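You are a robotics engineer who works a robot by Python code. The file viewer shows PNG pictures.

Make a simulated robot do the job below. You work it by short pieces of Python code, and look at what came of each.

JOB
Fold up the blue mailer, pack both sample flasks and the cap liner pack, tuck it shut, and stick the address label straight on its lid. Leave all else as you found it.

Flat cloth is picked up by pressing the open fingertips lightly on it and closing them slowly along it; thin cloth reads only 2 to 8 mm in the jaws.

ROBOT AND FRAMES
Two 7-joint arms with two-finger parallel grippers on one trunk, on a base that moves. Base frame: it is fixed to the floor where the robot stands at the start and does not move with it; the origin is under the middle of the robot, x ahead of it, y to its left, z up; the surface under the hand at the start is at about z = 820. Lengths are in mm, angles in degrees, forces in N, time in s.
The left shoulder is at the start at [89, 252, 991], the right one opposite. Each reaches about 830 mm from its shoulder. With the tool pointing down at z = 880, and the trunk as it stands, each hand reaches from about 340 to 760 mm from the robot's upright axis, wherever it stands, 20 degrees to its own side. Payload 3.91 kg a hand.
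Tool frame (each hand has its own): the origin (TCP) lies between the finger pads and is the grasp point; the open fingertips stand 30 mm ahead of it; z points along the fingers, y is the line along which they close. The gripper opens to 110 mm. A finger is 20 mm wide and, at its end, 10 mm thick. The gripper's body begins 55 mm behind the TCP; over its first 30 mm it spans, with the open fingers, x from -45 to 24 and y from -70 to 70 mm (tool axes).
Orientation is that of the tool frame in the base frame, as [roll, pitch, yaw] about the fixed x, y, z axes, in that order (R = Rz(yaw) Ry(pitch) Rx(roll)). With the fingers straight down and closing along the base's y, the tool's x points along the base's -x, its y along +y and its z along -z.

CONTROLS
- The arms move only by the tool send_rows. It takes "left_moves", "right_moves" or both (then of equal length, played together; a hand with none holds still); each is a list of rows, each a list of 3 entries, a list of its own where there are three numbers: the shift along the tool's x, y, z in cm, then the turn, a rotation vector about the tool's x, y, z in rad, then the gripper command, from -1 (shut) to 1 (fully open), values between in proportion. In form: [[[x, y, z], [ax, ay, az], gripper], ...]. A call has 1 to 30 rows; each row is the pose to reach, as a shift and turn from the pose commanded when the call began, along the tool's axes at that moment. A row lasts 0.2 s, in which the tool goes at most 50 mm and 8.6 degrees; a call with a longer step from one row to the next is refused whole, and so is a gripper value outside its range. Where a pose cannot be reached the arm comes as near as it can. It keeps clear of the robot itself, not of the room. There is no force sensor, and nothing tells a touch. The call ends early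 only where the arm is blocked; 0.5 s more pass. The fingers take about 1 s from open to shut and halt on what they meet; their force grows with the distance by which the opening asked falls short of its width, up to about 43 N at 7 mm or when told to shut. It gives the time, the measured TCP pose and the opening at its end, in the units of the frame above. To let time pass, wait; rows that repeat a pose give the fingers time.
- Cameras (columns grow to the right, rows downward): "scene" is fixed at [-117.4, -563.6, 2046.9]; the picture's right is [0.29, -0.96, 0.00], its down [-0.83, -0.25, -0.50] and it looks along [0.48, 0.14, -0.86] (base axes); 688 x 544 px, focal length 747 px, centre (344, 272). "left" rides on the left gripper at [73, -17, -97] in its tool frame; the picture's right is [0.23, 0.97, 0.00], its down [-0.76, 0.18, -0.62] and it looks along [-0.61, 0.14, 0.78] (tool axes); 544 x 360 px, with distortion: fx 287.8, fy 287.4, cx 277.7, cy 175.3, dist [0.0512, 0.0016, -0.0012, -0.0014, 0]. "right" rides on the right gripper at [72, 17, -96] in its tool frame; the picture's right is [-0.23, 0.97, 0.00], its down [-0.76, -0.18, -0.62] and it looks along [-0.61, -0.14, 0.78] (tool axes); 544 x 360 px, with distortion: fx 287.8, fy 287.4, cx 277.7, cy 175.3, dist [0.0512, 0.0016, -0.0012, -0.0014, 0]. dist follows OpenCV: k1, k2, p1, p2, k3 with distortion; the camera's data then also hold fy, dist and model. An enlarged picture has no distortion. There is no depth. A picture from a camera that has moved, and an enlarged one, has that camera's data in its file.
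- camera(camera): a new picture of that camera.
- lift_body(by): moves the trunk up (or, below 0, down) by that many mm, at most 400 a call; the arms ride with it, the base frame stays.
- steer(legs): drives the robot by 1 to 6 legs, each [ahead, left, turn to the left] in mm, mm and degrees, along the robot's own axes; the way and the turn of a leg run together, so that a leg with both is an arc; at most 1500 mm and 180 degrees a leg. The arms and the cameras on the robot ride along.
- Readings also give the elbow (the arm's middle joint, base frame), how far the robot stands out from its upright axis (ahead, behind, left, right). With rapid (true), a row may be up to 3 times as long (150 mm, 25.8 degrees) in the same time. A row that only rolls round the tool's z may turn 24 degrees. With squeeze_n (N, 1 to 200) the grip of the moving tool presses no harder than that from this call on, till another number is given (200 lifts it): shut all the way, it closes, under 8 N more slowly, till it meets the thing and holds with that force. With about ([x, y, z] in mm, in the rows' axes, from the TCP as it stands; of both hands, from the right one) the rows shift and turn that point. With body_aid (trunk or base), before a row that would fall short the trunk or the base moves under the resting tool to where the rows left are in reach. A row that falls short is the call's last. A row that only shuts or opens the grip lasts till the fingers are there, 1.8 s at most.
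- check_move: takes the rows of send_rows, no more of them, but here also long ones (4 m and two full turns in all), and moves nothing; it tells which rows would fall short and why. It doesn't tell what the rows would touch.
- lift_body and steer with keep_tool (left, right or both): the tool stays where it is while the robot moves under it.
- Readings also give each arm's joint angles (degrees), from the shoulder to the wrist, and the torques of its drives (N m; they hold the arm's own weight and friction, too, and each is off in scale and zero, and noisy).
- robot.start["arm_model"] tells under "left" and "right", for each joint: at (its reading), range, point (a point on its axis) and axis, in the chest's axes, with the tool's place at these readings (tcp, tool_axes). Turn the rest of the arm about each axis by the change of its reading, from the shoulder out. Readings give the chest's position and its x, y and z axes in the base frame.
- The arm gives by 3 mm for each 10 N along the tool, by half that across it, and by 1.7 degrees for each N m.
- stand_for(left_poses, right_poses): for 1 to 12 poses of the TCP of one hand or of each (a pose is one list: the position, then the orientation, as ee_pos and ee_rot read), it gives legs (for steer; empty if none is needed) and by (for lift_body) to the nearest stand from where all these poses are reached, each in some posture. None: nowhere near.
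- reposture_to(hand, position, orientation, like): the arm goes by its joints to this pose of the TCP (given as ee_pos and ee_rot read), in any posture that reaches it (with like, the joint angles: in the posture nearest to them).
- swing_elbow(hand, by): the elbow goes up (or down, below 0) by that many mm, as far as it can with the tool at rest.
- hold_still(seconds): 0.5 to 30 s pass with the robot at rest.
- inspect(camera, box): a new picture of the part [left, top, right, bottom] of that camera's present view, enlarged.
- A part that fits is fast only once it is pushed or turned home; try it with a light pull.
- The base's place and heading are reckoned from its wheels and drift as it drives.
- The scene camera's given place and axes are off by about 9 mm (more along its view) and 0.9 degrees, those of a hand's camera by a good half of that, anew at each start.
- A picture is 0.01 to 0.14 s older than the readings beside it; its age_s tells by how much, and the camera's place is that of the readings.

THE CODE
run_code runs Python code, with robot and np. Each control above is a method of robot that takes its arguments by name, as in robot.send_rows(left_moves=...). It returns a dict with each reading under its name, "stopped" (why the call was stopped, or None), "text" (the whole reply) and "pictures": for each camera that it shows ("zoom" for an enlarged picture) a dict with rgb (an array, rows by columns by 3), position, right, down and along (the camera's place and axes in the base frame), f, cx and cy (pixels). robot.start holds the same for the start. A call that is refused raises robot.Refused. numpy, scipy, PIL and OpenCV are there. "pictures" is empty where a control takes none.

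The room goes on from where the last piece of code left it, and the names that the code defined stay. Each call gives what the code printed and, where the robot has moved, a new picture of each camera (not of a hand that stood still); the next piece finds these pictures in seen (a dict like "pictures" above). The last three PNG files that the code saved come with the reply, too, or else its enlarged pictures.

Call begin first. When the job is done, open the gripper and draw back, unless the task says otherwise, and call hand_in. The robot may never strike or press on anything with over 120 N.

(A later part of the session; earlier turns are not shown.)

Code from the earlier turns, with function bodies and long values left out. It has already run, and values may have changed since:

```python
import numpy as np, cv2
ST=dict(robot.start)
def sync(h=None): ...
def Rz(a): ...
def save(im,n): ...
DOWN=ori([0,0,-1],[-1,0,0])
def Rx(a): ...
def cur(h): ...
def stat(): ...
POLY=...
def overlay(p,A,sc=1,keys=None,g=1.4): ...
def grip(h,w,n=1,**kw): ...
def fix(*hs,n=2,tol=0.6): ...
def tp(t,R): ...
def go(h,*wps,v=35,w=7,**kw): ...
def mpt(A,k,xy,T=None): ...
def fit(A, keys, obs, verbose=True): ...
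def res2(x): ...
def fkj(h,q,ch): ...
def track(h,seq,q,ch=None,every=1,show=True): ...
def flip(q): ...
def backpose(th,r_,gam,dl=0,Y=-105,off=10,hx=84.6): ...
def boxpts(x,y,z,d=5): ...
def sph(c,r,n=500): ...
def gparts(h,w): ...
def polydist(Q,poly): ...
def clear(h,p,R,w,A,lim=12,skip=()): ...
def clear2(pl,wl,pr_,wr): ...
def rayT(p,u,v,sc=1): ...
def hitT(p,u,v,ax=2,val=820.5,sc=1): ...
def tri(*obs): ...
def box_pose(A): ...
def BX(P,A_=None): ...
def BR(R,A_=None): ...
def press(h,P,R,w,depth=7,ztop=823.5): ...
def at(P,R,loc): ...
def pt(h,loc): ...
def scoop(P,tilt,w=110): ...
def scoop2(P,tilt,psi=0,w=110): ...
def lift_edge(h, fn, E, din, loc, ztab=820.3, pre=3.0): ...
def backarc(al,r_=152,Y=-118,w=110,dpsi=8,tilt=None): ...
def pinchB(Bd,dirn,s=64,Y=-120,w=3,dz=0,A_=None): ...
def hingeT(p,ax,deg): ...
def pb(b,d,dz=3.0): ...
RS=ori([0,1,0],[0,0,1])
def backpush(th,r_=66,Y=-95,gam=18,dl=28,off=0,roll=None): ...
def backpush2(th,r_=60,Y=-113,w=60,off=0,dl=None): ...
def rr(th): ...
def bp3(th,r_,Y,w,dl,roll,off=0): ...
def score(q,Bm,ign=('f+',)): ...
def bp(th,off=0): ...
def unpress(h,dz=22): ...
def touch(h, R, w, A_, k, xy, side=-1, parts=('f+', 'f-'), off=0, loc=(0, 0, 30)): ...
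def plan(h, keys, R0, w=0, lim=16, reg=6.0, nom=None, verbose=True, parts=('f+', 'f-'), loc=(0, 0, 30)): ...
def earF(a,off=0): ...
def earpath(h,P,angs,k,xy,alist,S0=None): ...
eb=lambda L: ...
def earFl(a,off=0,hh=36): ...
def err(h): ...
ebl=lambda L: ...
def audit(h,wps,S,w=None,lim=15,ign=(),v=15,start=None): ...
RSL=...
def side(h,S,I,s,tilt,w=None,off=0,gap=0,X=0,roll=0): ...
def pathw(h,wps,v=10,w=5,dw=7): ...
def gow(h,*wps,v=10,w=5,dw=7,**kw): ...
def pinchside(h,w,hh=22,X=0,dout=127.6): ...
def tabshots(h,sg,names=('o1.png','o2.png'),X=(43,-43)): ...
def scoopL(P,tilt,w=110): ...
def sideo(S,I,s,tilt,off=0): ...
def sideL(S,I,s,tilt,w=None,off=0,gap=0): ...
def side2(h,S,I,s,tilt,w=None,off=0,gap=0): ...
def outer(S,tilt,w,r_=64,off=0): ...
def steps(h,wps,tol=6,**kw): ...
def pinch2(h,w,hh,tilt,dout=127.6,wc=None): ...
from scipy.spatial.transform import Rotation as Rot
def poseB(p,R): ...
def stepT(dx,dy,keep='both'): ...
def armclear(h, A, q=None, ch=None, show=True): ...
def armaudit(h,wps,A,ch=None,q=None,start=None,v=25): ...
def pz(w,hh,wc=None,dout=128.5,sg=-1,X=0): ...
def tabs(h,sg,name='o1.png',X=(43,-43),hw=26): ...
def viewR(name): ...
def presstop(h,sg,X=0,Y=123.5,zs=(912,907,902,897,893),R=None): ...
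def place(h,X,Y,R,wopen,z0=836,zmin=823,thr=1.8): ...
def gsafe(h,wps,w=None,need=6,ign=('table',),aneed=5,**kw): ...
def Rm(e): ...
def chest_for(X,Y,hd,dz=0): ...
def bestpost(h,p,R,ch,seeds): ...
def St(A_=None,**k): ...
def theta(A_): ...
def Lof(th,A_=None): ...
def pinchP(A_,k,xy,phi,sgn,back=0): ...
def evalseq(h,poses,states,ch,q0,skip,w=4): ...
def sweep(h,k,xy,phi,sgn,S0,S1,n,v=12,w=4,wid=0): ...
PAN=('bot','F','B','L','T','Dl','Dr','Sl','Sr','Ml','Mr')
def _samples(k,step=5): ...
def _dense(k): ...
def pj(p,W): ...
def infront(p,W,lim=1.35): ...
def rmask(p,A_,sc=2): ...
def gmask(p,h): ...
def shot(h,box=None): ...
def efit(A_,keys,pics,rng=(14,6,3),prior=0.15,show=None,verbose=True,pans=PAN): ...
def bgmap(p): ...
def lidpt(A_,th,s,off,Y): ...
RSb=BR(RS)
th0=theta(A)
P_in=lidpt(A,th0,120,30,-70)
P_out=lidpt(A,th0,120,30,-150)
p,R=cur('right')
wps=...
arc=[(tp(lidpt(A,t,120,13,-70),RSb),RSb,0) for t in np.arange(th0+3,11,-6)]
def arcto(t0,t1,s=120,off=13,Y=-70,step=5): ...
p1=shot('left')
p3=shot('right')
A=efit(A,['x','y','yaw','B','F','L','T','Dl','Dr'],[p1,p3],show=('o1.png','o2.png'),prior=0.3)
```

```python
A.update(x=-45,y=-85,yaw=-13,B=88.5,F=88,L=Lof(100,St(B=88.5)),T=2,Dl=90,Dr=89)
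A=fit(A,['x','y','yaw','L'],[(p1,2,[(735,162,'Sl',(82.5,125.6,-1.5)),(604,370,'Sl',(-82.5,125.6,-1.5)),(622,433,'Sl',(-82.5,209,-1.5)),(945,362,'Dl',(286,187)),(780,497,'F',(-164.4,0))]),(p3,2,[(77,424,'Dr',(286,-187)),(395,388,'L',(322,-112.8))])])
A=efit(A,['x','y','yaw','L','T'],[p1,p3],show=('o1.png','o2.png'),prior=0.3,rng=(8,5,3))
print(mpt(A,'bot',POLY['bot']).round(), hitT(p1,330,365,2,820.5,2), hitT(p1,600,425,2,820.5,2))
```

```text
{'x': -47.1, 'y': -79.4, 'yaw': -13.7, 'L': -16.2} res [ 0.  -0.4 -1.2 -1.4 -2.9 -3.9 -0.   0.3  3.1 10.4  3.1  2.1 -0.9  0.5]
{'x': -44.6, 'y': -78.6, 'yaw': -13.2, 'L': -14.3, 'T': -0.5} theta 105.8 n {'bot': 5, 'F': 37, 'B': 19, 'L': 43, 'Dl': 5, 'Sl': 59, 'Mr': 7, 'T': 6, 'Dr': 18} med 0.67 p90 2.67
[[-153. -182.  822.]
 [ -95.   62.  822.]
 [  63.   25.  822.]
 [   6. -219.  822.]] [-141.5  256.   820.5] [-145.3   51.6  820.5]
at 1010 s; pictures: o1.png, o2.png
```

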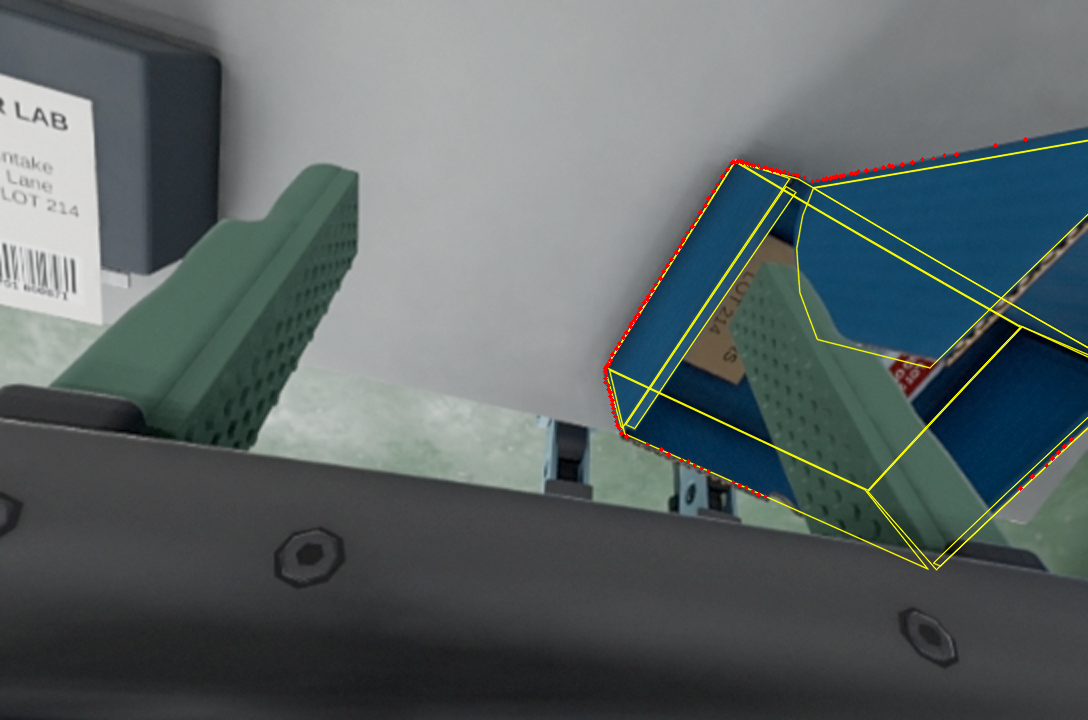

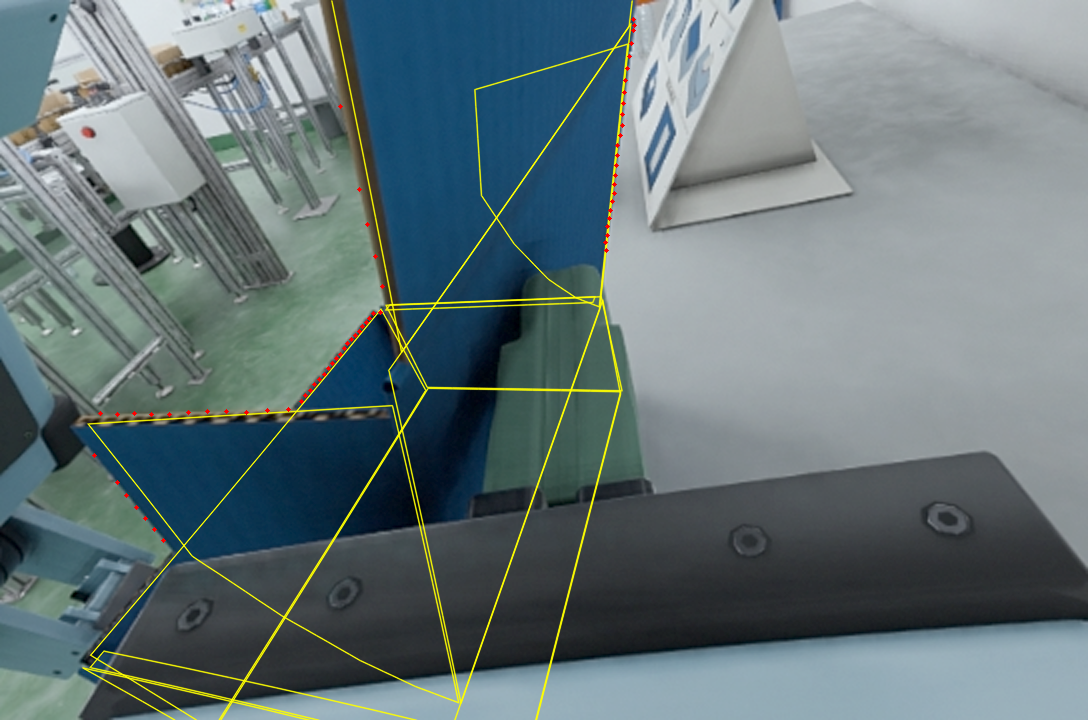

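```python
p,R=cur('right')
go('right',(p+[45,-10,-5],R,0),v=8); go('right',(p+[45,-95,0],R,0),v=15)
A.update(L=Lof(118))
R0=BR(DOWN)
p,R=cur('left')
gsafe('left',[(np.array([0,150,1060.]),Rz(80)@DOWN,60)],v=20,need=10,aneed=15)
gsafe('left',[(tp(BX([-30,123,955]),R0),R0,50)],v=20,need=10,aneed=15); fix('left')
p1=shot('left'); A=efit(A,['x','y','yaw','L'],[p1],show=('o1.png',),prior=0.3); stat()
```

```text
{} ({}, 'e0', 'm20', array([131.,  60., -94., 123., -77.,  94., -36.]), array([-163.,  411., 1220.]))
{} ({}, 'e0', 'm12', array([ 124.,   45.,  -99.,  132.,  -86.,   84., -107.]), array([ -94.,  351., 1205.]))
{'x': -47.2, 'y': -83.1, 'yaw': -13.0, 'L': -8.8} theta 100.3 n {'B': 2, 'Dl': 4, 'Sl': 30, 'Ml': 1} med 0.30 p90 0.50
left tcp [-44.6  48.1 984.3] tip [-44.5  48.1 954.3] err [ 1.3  0.1 -0.7] aerr [ 0.1 -0.1  0.2] w 50.3 q [ 125.5   45.2 -100.9  131.6  -85.8   82.7 -107. ]
right tcp [ 118.  -278.7 1023.4] tip [ 116.8 -248.7 1023.3] err [-2.5  2.4 -0.8] aerr [-0.2  0.1  0.1] w 0.0 q [ 84.9  49.7 -70.3  84.6 -15.5  60.8 -95.2]
at 1021 s; pictures: scene, right, left, o1.png
```

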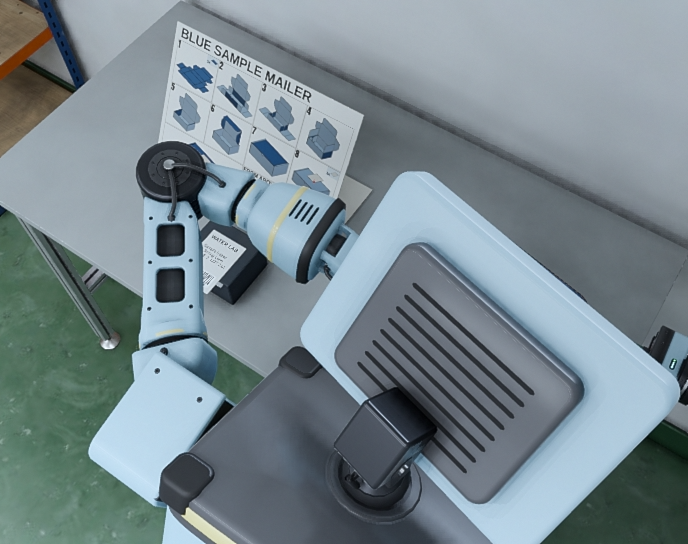

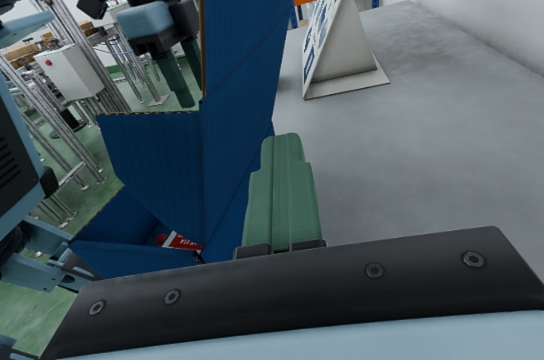

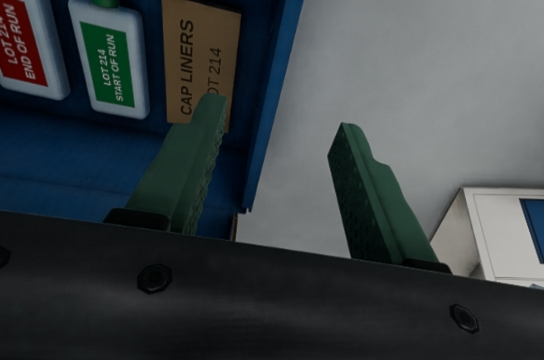

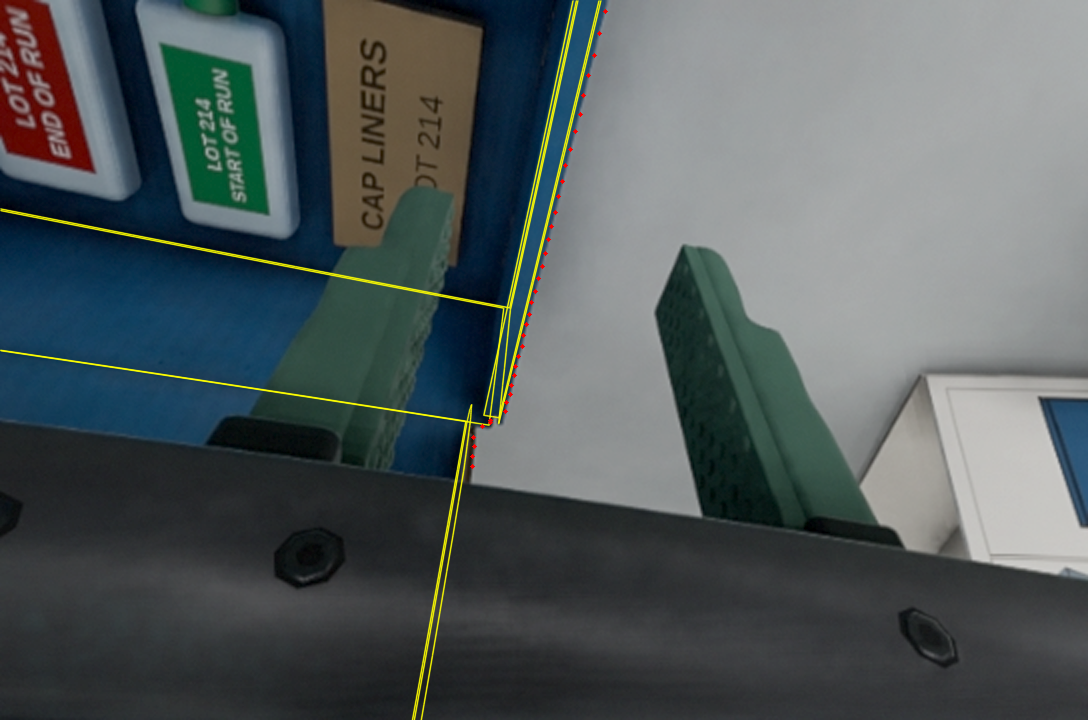

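```python
p3=shot('right'); A.update(L=Lof(110))
A=efit(A,['x','y','yaw','L','T'],[p1,p3],show=('o1.png','o2.png'),prior=0.3)
R0=BR(DOWN)
gsafe('left',[(tp(BX([-45,122.5,930]),R0),R0,44),(tp(BX([-45,122.5,872]),R0),R0,44)],v=10,need=8,aneed=10); print(err('left'))
grip('left',16,4,squeeze_n=12); grip('left',0,3); print('w',ST['left_grip_width'],err('left'))
```

```text
{'x': -45.5, 'y': -83.1, 'yaw': -12.2, 'L': -22.5, 'T': -0.5} theta 114.0 n {'B': 4, 'Dl': 3, 'Sl': 33, 'Ml': 1, 'F': 18, 'L': 26, 'Dr': 19, 'Sr': 3} med 0.63 p90 1.78
{'f+:Sl': 17, 'f+:Ml': 17, 'f-:EFl': 17, 'f-:Ml': 18, 'f-:Il': 17, 'f+:EFl': 22, 'f+:Il': 24, 'f-:Sl': 24} ({'fore:Dl': 60}, 'e0', 'm9', array([ 114.,   44., -106.,  133., -101.,   78., -101.]), array([ -88.,  346., 1159.]))
[0.2 1.1 0.9]
w 9.3 [0.3 1.  0.9]
at 1028 s; pictures: scene, left, o1.png, o2.png
```

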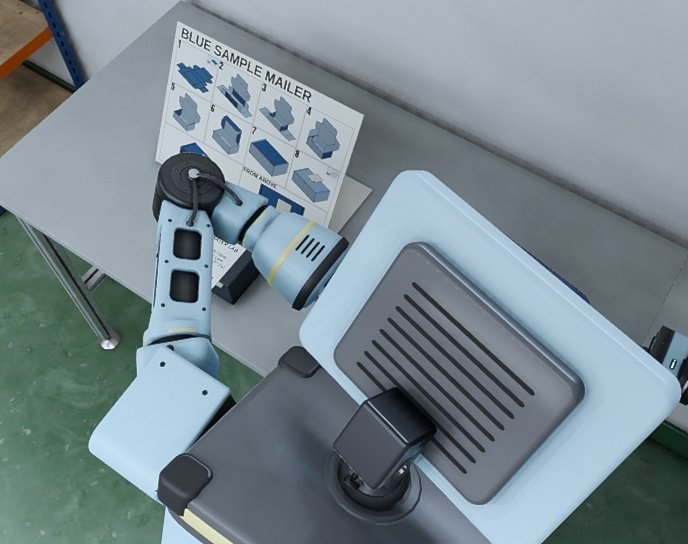

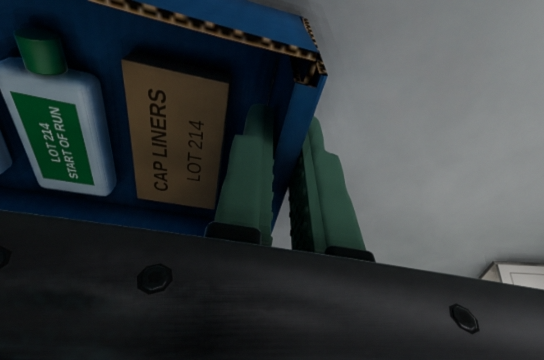

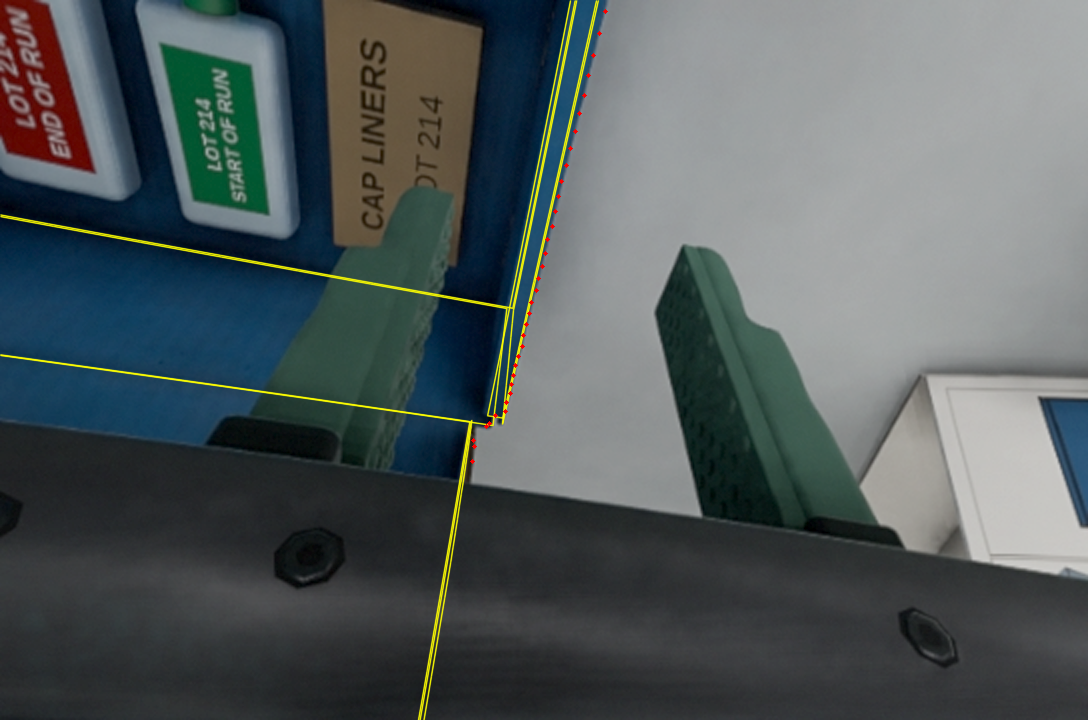

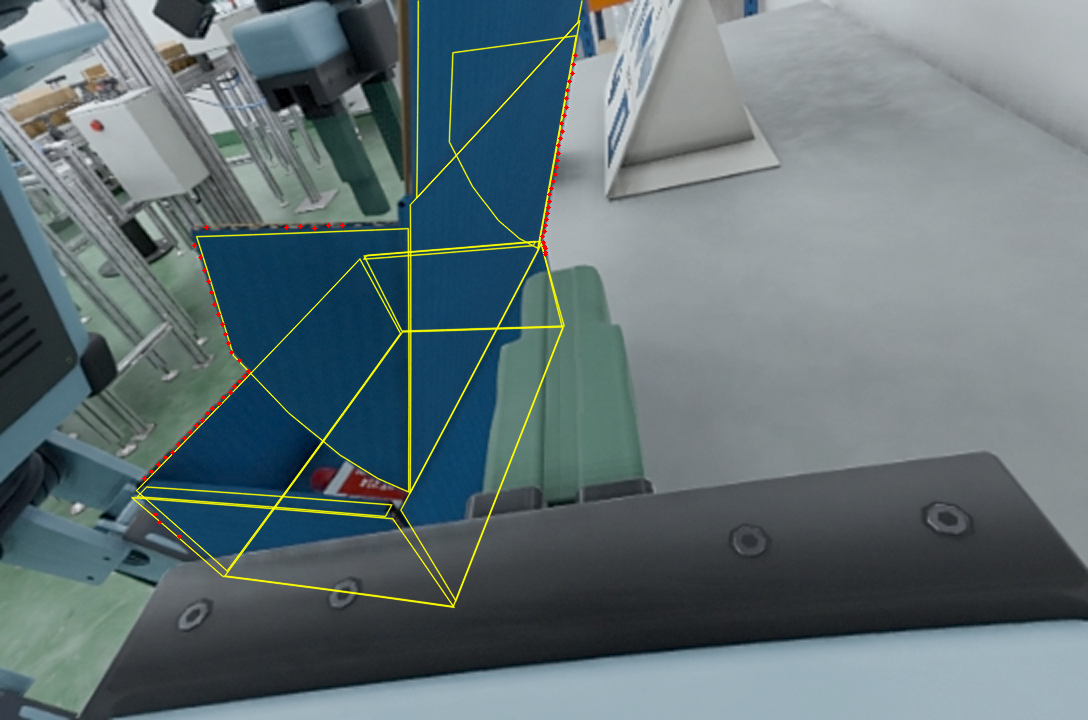

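```python
def boxmove(h,S1,n=8,wid=0,v=6):
    global A
    p,R=cur(h); o,Rb=box_pose(A); pl_=Rb.T@(p-o); Rl_=Rb.T@R; wps=[]
    for t in np.linspace(0,1,n+1)[1:]:
        S_={k:A[k]+(S1[k]-A[k])*t for k in A}; o2,R2=box_pose(S_); wps.append((o2+R2@pl_,R2@Rl_,wid))
    go(h,*wps,v=v,w=2); A=S1
boxmove('left',St(x=8,y=-88,yaw=0)); print(err('left'))
grip('left',40,4); p,R=cur('left'); go('left',(p+[0,0,30],R,40),v=8); go('left',(p+[-10,0,75],R,40),v=12)
p1=shot('left'); p3=shot('right'); A=efit(A,['x','y','yaw','L','T'],[p1,p3],show=('o1.png','o2.png'),prior=0.3)
print(np.round(RSL,2))
```

```text
[1.8 0.4 0.4]
{'x': 8.1, 'y': -89.9, 'yaw': -0.5, 'L': -23.5, 'T': 1.6} theta 115.0 n {'F': 51, 'Sl': 48, 'L': 13, 'T': 4, 'Dl': 24, 'Dr': 7, 'Sr': 1, 'Ml': 6} med 0.58 p90 1.95
[[ 0. -1.  0.]
 [ 0.  0. -1.]
 [ 1.  0.  0.]]
at 1034 s; pictures: scene, left, o1.png, o2.png
```

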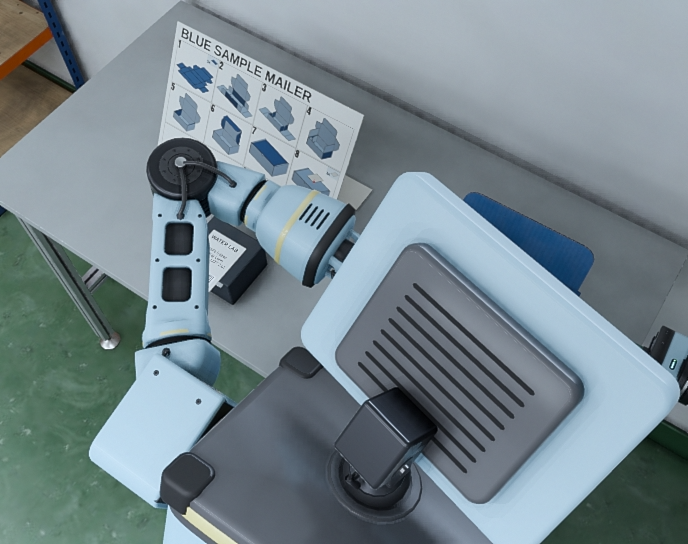

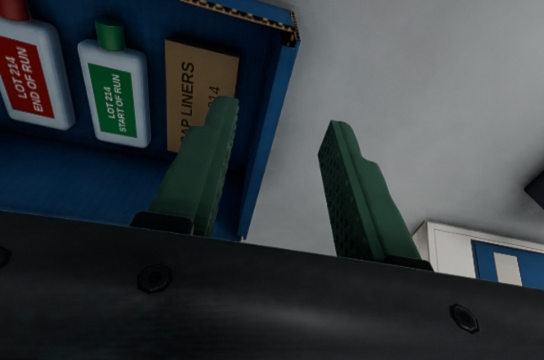

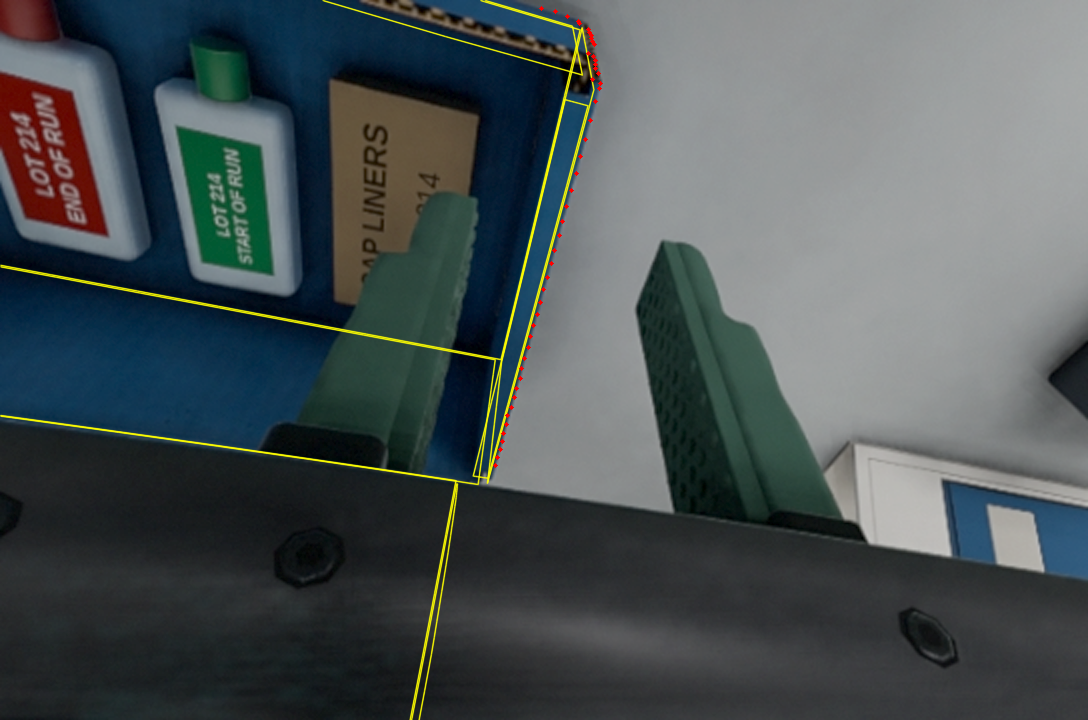

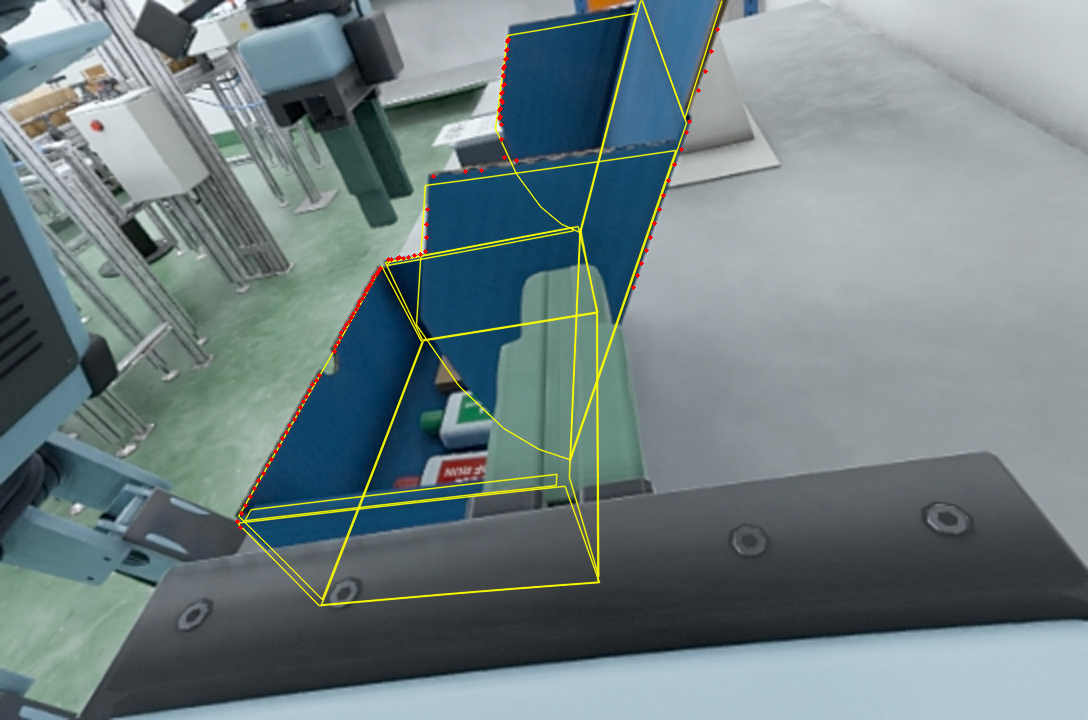

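```python
def holdpose(z,Y=124,X=0,w=90,tilt=12):
    R=BR(Rx(tilt)@RSL); return (at(BX([X,Y,z]),R,(-10,0,30)),R,w)
p,R=cur('left')
gsafe('left',[(np.array([-30,110,1010.]),Rz(70)@Rx(-10)@DOWN,90)],v=20,need=10,aneed=15)
gsafe('left',[holdpose(950,Y=150,tilt=40),holdpose(925,Y=135)],v=15,need=10,aneed=15); fix('left')
p1=shot('left'); A2=efit(A,['x','y','yaw'],[p1],show=('o1.png',),prior=0.3); stat(); print(armclear('left',A))
```

```text
{} ({}, 'e0', 'm6', array([125.,  61., -95., 138., -92.,  84., -33.]), array([-160.,  414., 1198.]))
{'f-:Dl': 16, 'f+:Sl': 19, 'f+:Ml': 19, 'f+:Il': 23, 'f-:Sl': 19, 'f-:Ml': 19, 'f-:Il': 23} ({'fore:disp': 48}, 'e0', 'm9', array([  76.,   68.,  -77.,  109.,  -21.,   47., -102.]), array([-222.,  435., 1078.]))
{'x': 8.5, 'y': -86.6, 'yaw': -0.2} theta 115.0 n {'F': 11, 'Sl': 40, 'Sr': 1, 'Mr': 4} med 0.49 p90 1.75
left tcp [ 10.7  73.5 941.7] tip [ 10.4  44.2 935.5] err [1.  1.2 0.7] aerr [-0.  -0.1 -0.1] w 89.7 q [  85.9   68.9  -88.3  108.7  -16.    45.6 -105.9]
right tcp [ 118.1 -278.9 1024. ] tip [ 116.8 -248.9 1023.9] err [-2.5  2.2 -0.2] aerr [-0.2  0.1  0.2] w 0.0 q [ 85.6  50.  -70.7  85.  -15.1  60.6 -95.2]
{'fore:disp': 50}
at 1041 s; pictures: scene, right, left, o1.png
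```

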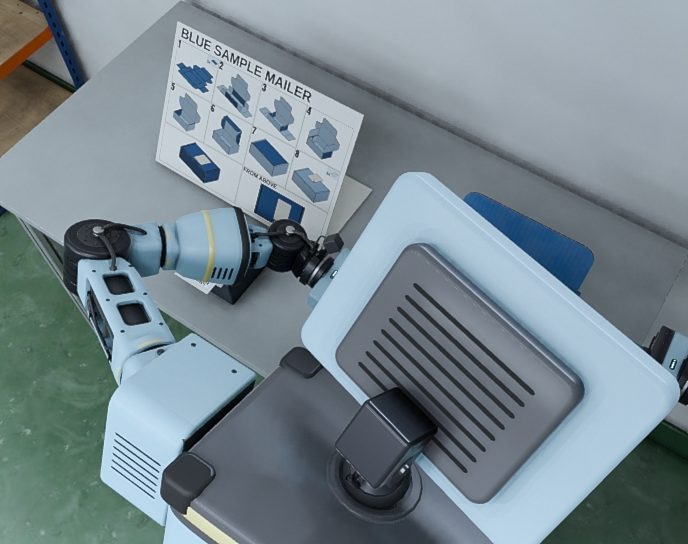

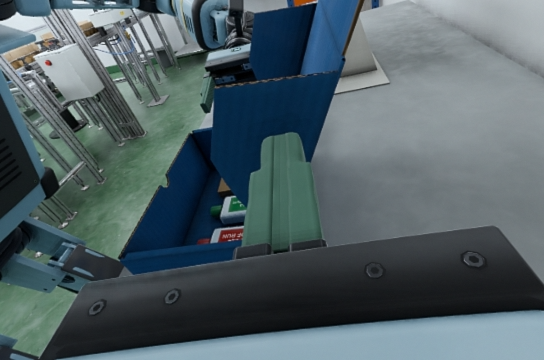

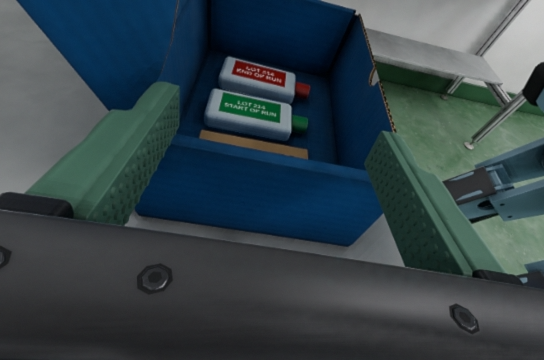

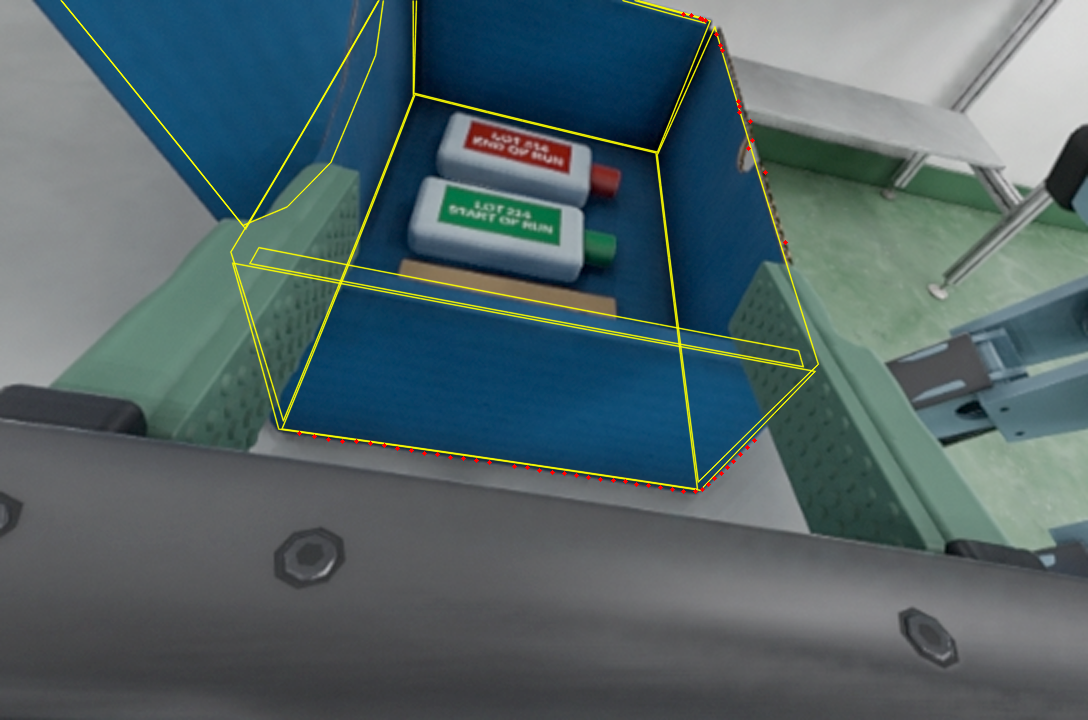

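```python
A.update(x=8.5,y=-87.8,yaw=-0.2,F=87)
go('left',holdpose(913,Y=123.5),v=5); fix('left')
def hp(): 
    o,Rb=box_pose(A); return ((pt('left',(-10,0,30))-o)@Rb).round(1)
print(hp())
for z in (908,904,900,896):
    go('left',holdpose(z,Y=123.5),v=3); print(z,hp(),err('left'))
p1=shot('left'); save(overlay(p1,A,2,keys=PAN),'o1.png'); stat()
```

```text
[ -0.1 123.2 912.2]
908 [ -1.  124.6 908.6] [-1.1  1.1  0.7]
904 [ -1.3 125.3 904.1] [-1.4  1.8  0.1]
900 [  0.7 125.1 903.5] [0.8 1.6 3.6]
896 [  0.5 125.  903.3] [0.7 1.7 7.1]
left tcp [  9.8  64.6 919.1] tip [  9.4  35.2 913.1] err [0.7 1.7 7.1] aerr [-0.5  0.1 -0.4] w 89.7 q [  82.2   66.5  -87.7  107.   -15.4   44.5 -109.1]
right tcp [ 116.9 -279.2 1025.4] tip [ 115.8 -249.2 1025.3] err [-3.6  1.9  1.2] aerr [-0.2  0.1 -0. ] w 0.0 q [ 85.5  49.9 -70.8  84.9 -15.1  60.7 -95.3]
at 1046 s; pictures: scene, right, left, o1.png
```

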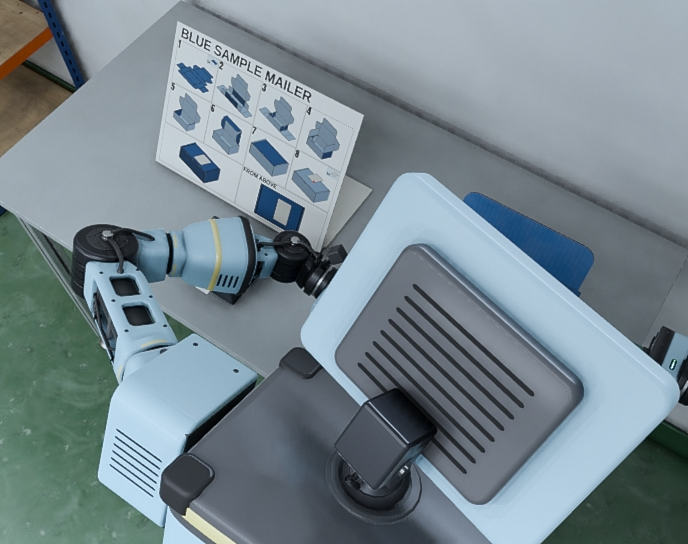

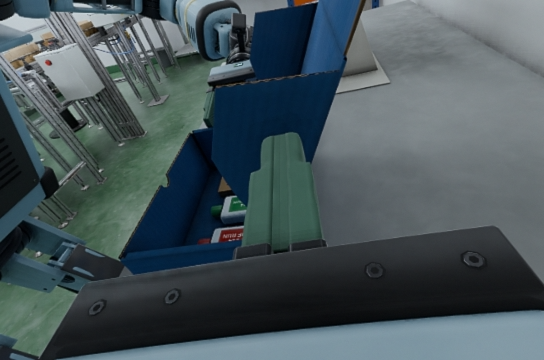

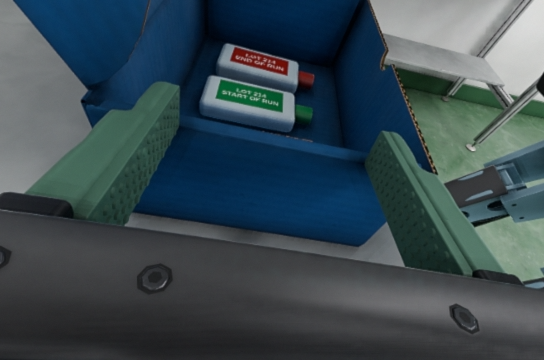

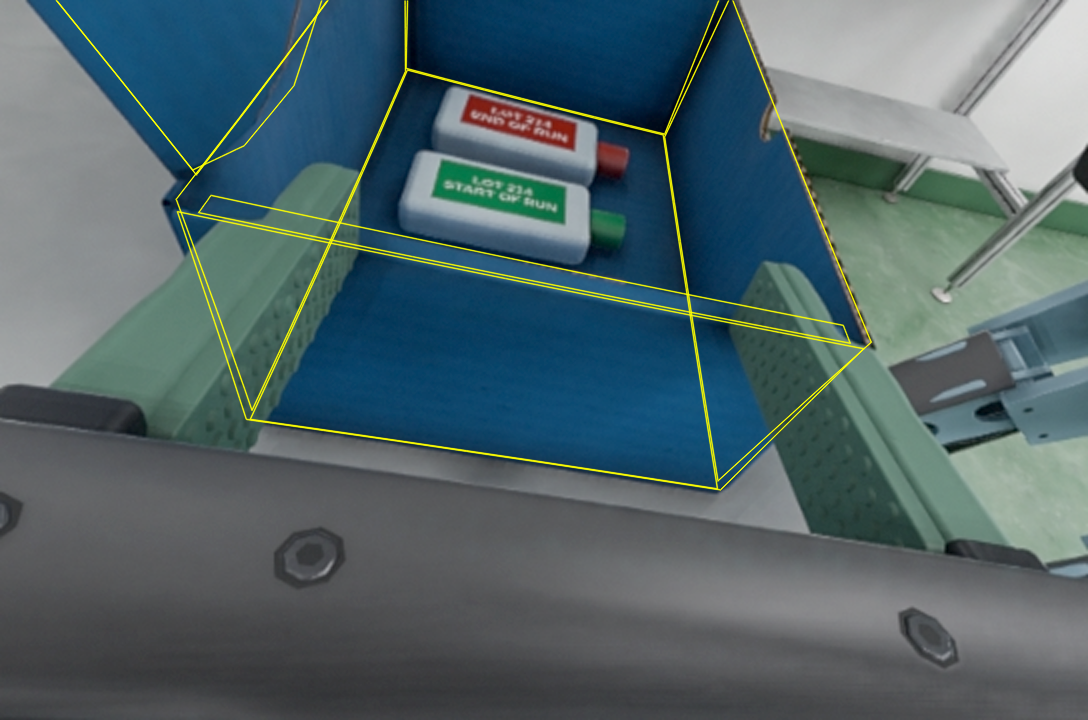

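```python
go('left',holdpose(910,Y=123.5),v=3); go('left',holdpose(910,Y=120.5),v=2)
for z in (904,899,894):
    go('left',holdpose(z,Y=120.5),v=3); print(z,hp(),err('left'))
RSb=BR(RS); th0=theta(A); sync('right')
P_in=lidpt(A,th0,120,32,-68); P_out=lidpt(A,th0,120,32,-150)
gsafe('right',[(tp(P_out,RSb),RSb,0),(tp(P_in,RSb),RSb,0)],v=12,need=6)
arcto(th0+5,85,Y=-68)
p1=shot('left'); p3=shot('right'); print(hp(),err('left'))
A=efit(A,['x','y','yaw','B','L'],[p1,p3],show=('o1.png','o2.png'),prior=0.3)
```

```text
904 [  0.9 120.7 905.6] [0.9 0.1 1.8]
899 [  0.3 119.5 905.2] [ 0.3 -0.9  6.1]
894 [ -0.1 118.3 905.4] [ 0.1 -1.9 10.9]
{'f-:L': 14, 'f-:Dr': 14} ({}, 'e0', 'm51', array([ 87.,  33., -72.,  72., -19.,  55., -96.]), array([ -94., -529., 1037.]))
[ -0.3 117.4 904.7] [-0.2 -2.8 10.2]
{'x': 7.3, 'y': -87.1, 'yaw': -1.0, 'B': 88.3, 'L': 5.6} theta 86.2 n {'F': 17, 'B': 3, 'L': 5, 'Sl': 6, 'T': 5, 'Dr': 3, 'Ml': 1} med 0.33 p90 1.70
at 1057 s; pictures: scene, right, left, o1.png, o2.png
```

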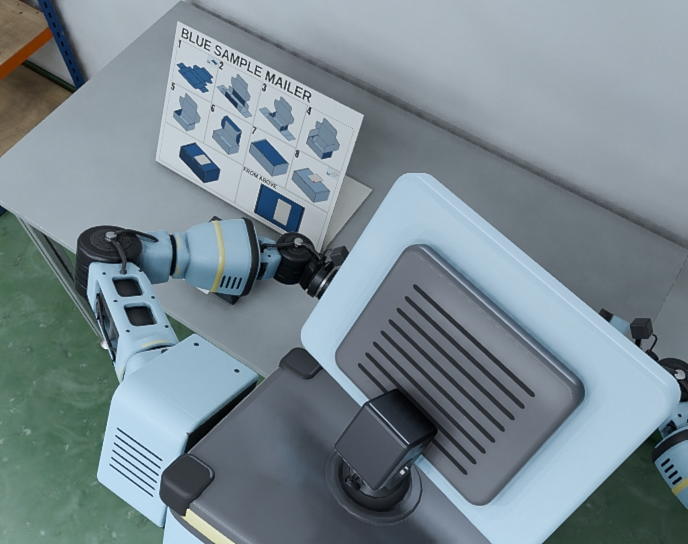

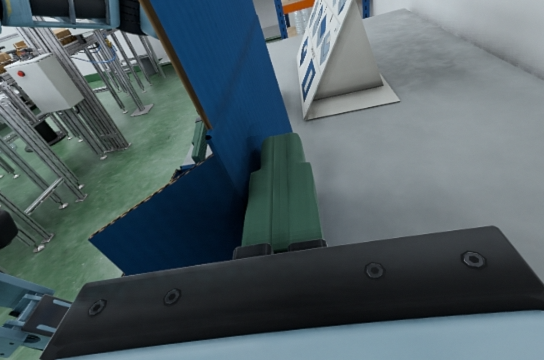

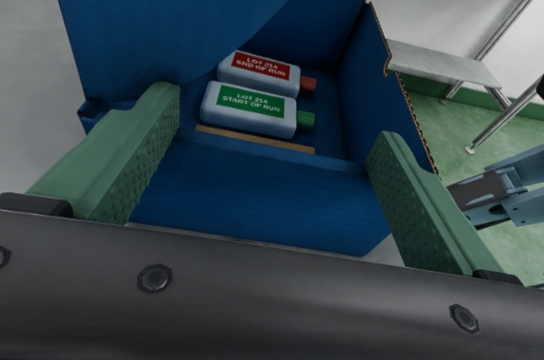

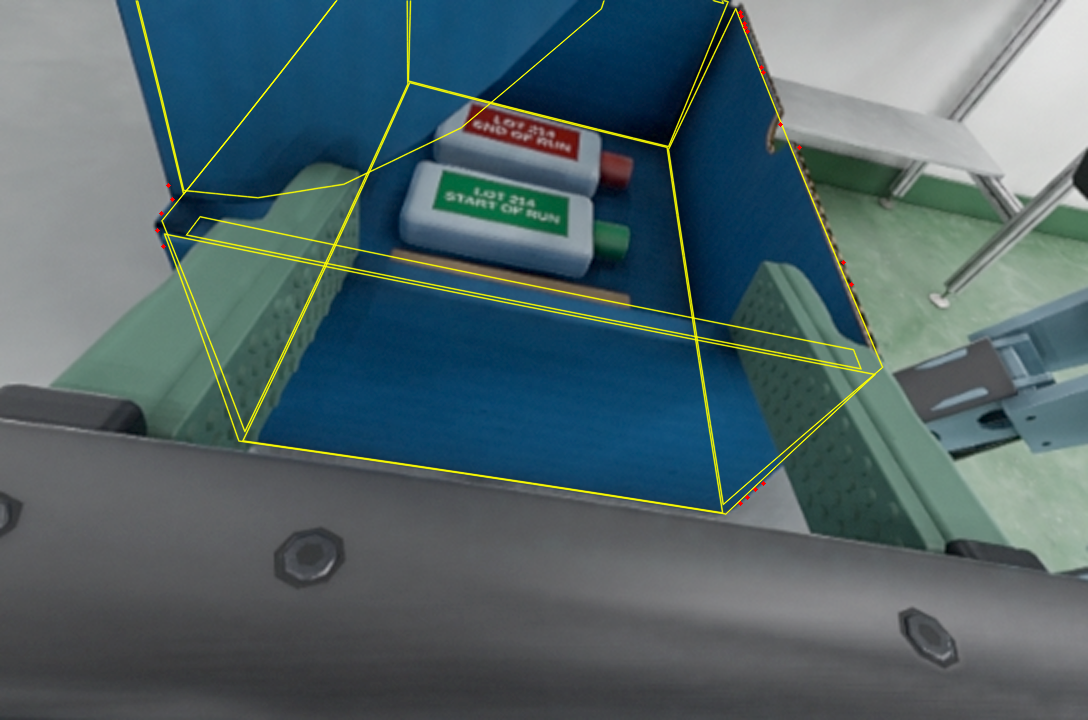

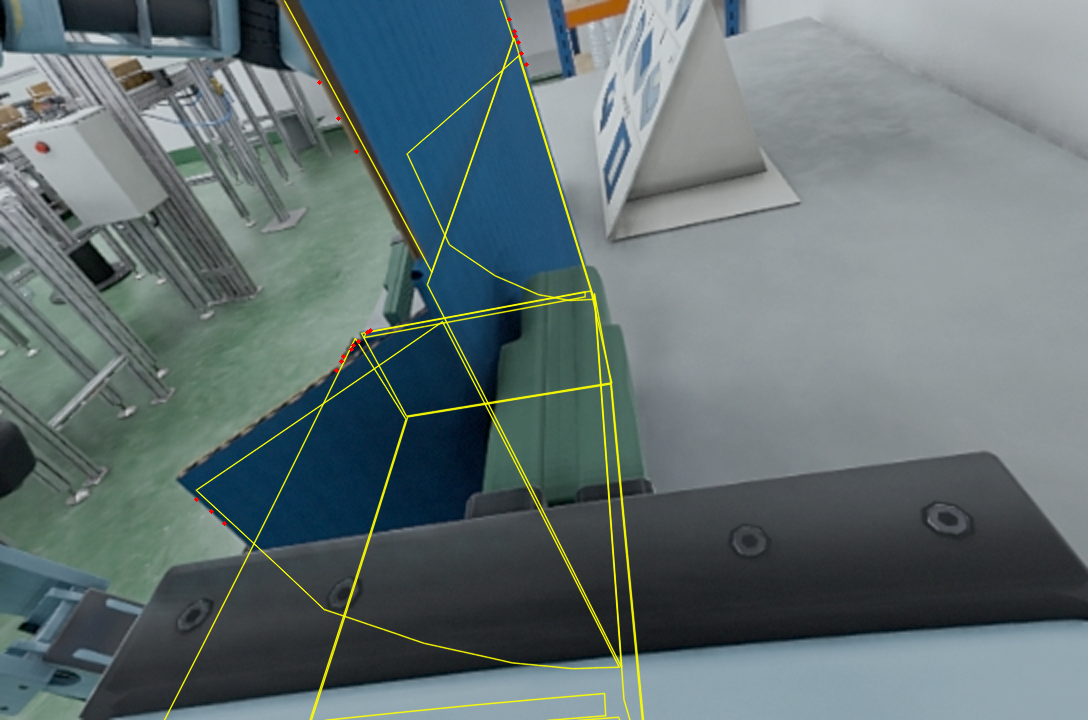

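```python
A.update(x=8.3,y=-87.6,yaw=-0.5,B=88.3)
arcto(86,112,Y=-68)
def hold(Y0=122,Y1=124.2,z1=894,X=0,w=90):
    go('left',holdpose(911,Y=Y0+1,X=X,w=w),v=3); fix('left'); go('left',holdpose(911,Y=Y0,X=X,w=w),v=2); print(hp())
    for z,Y in ((904,Y0),(899,(Y0+Y1)/2),(z1,Y1)):
        go('left',holdpose(z,Y=Y,X=X,w=w),v=3); print(z,hp(),err('left'))
go('left',holdpose(911,Y=120.5),v=3); hold()
arcto(112,80,Y=-68); print(hp())
p1=shot('left'); save(overlay(p1,A,2,keys=PAN),'o1.png')
```

```text
[  0.7 122.  911.4]
904 [  1.1 122.2 905.9] [1.3 0.3 1.8]
899 [  1.  122.4 905.7] [ 1.  -0.5  6.3]
894 [  0.1 120.8 905.3] [ 0.1 -3.  10.6]
[ -0.  120.8 905.2]
at 1069 s; pictures: scene, right, left, o1.png
```

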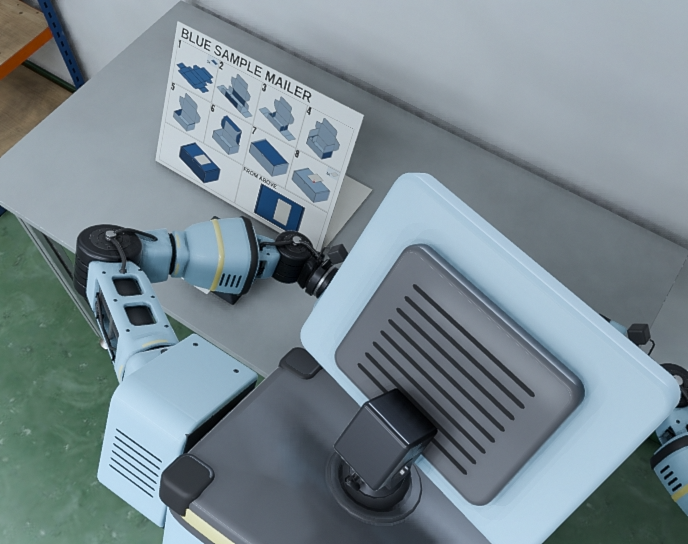

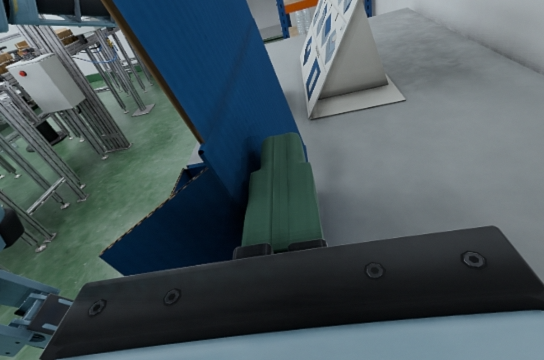

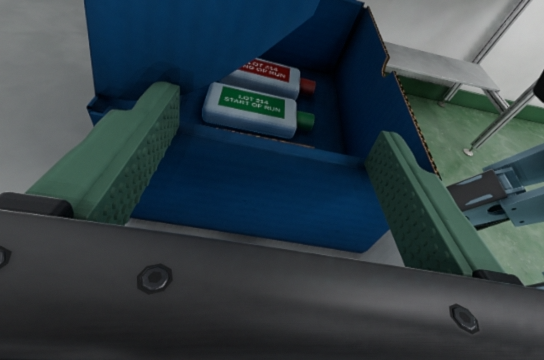

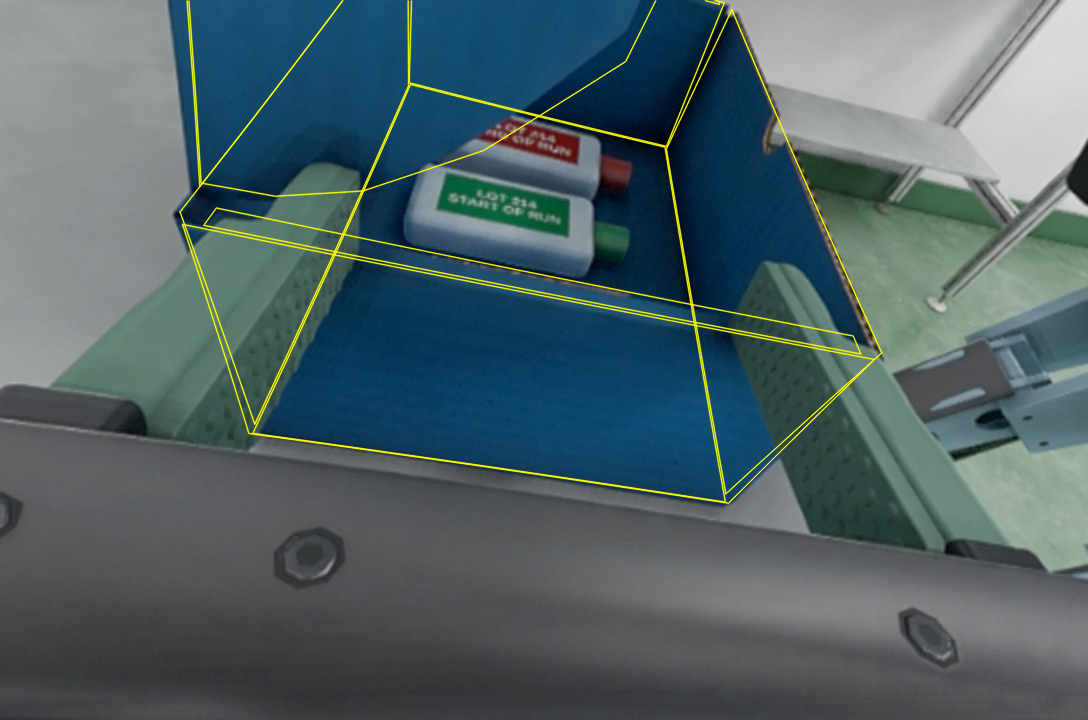

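```python
arcto(80,58,Y=-68); print(hp(),err('right'))
p1=shot('left'); save(overlay(p1,A,2,keys=PAN),'o1.png')
arcto(58,45,Y=-68); print(hp(),err('right'))
p1=shot('left'); p3=shot('right'); save(overlay(p1,A,2,keys=PAN),'o2.png'); save(overlay(p3,A,2,keys=PAN),'o3.png')
```

```text
[ -0.1 120.7 905.3] [ 3.6  0.4 -0.5]
[ -0.  120.7 905.2] [ 3.7  0.1 -1.8]
at 1073 s; pictures: scene, right, o1.png, o2.png, o3.png
```

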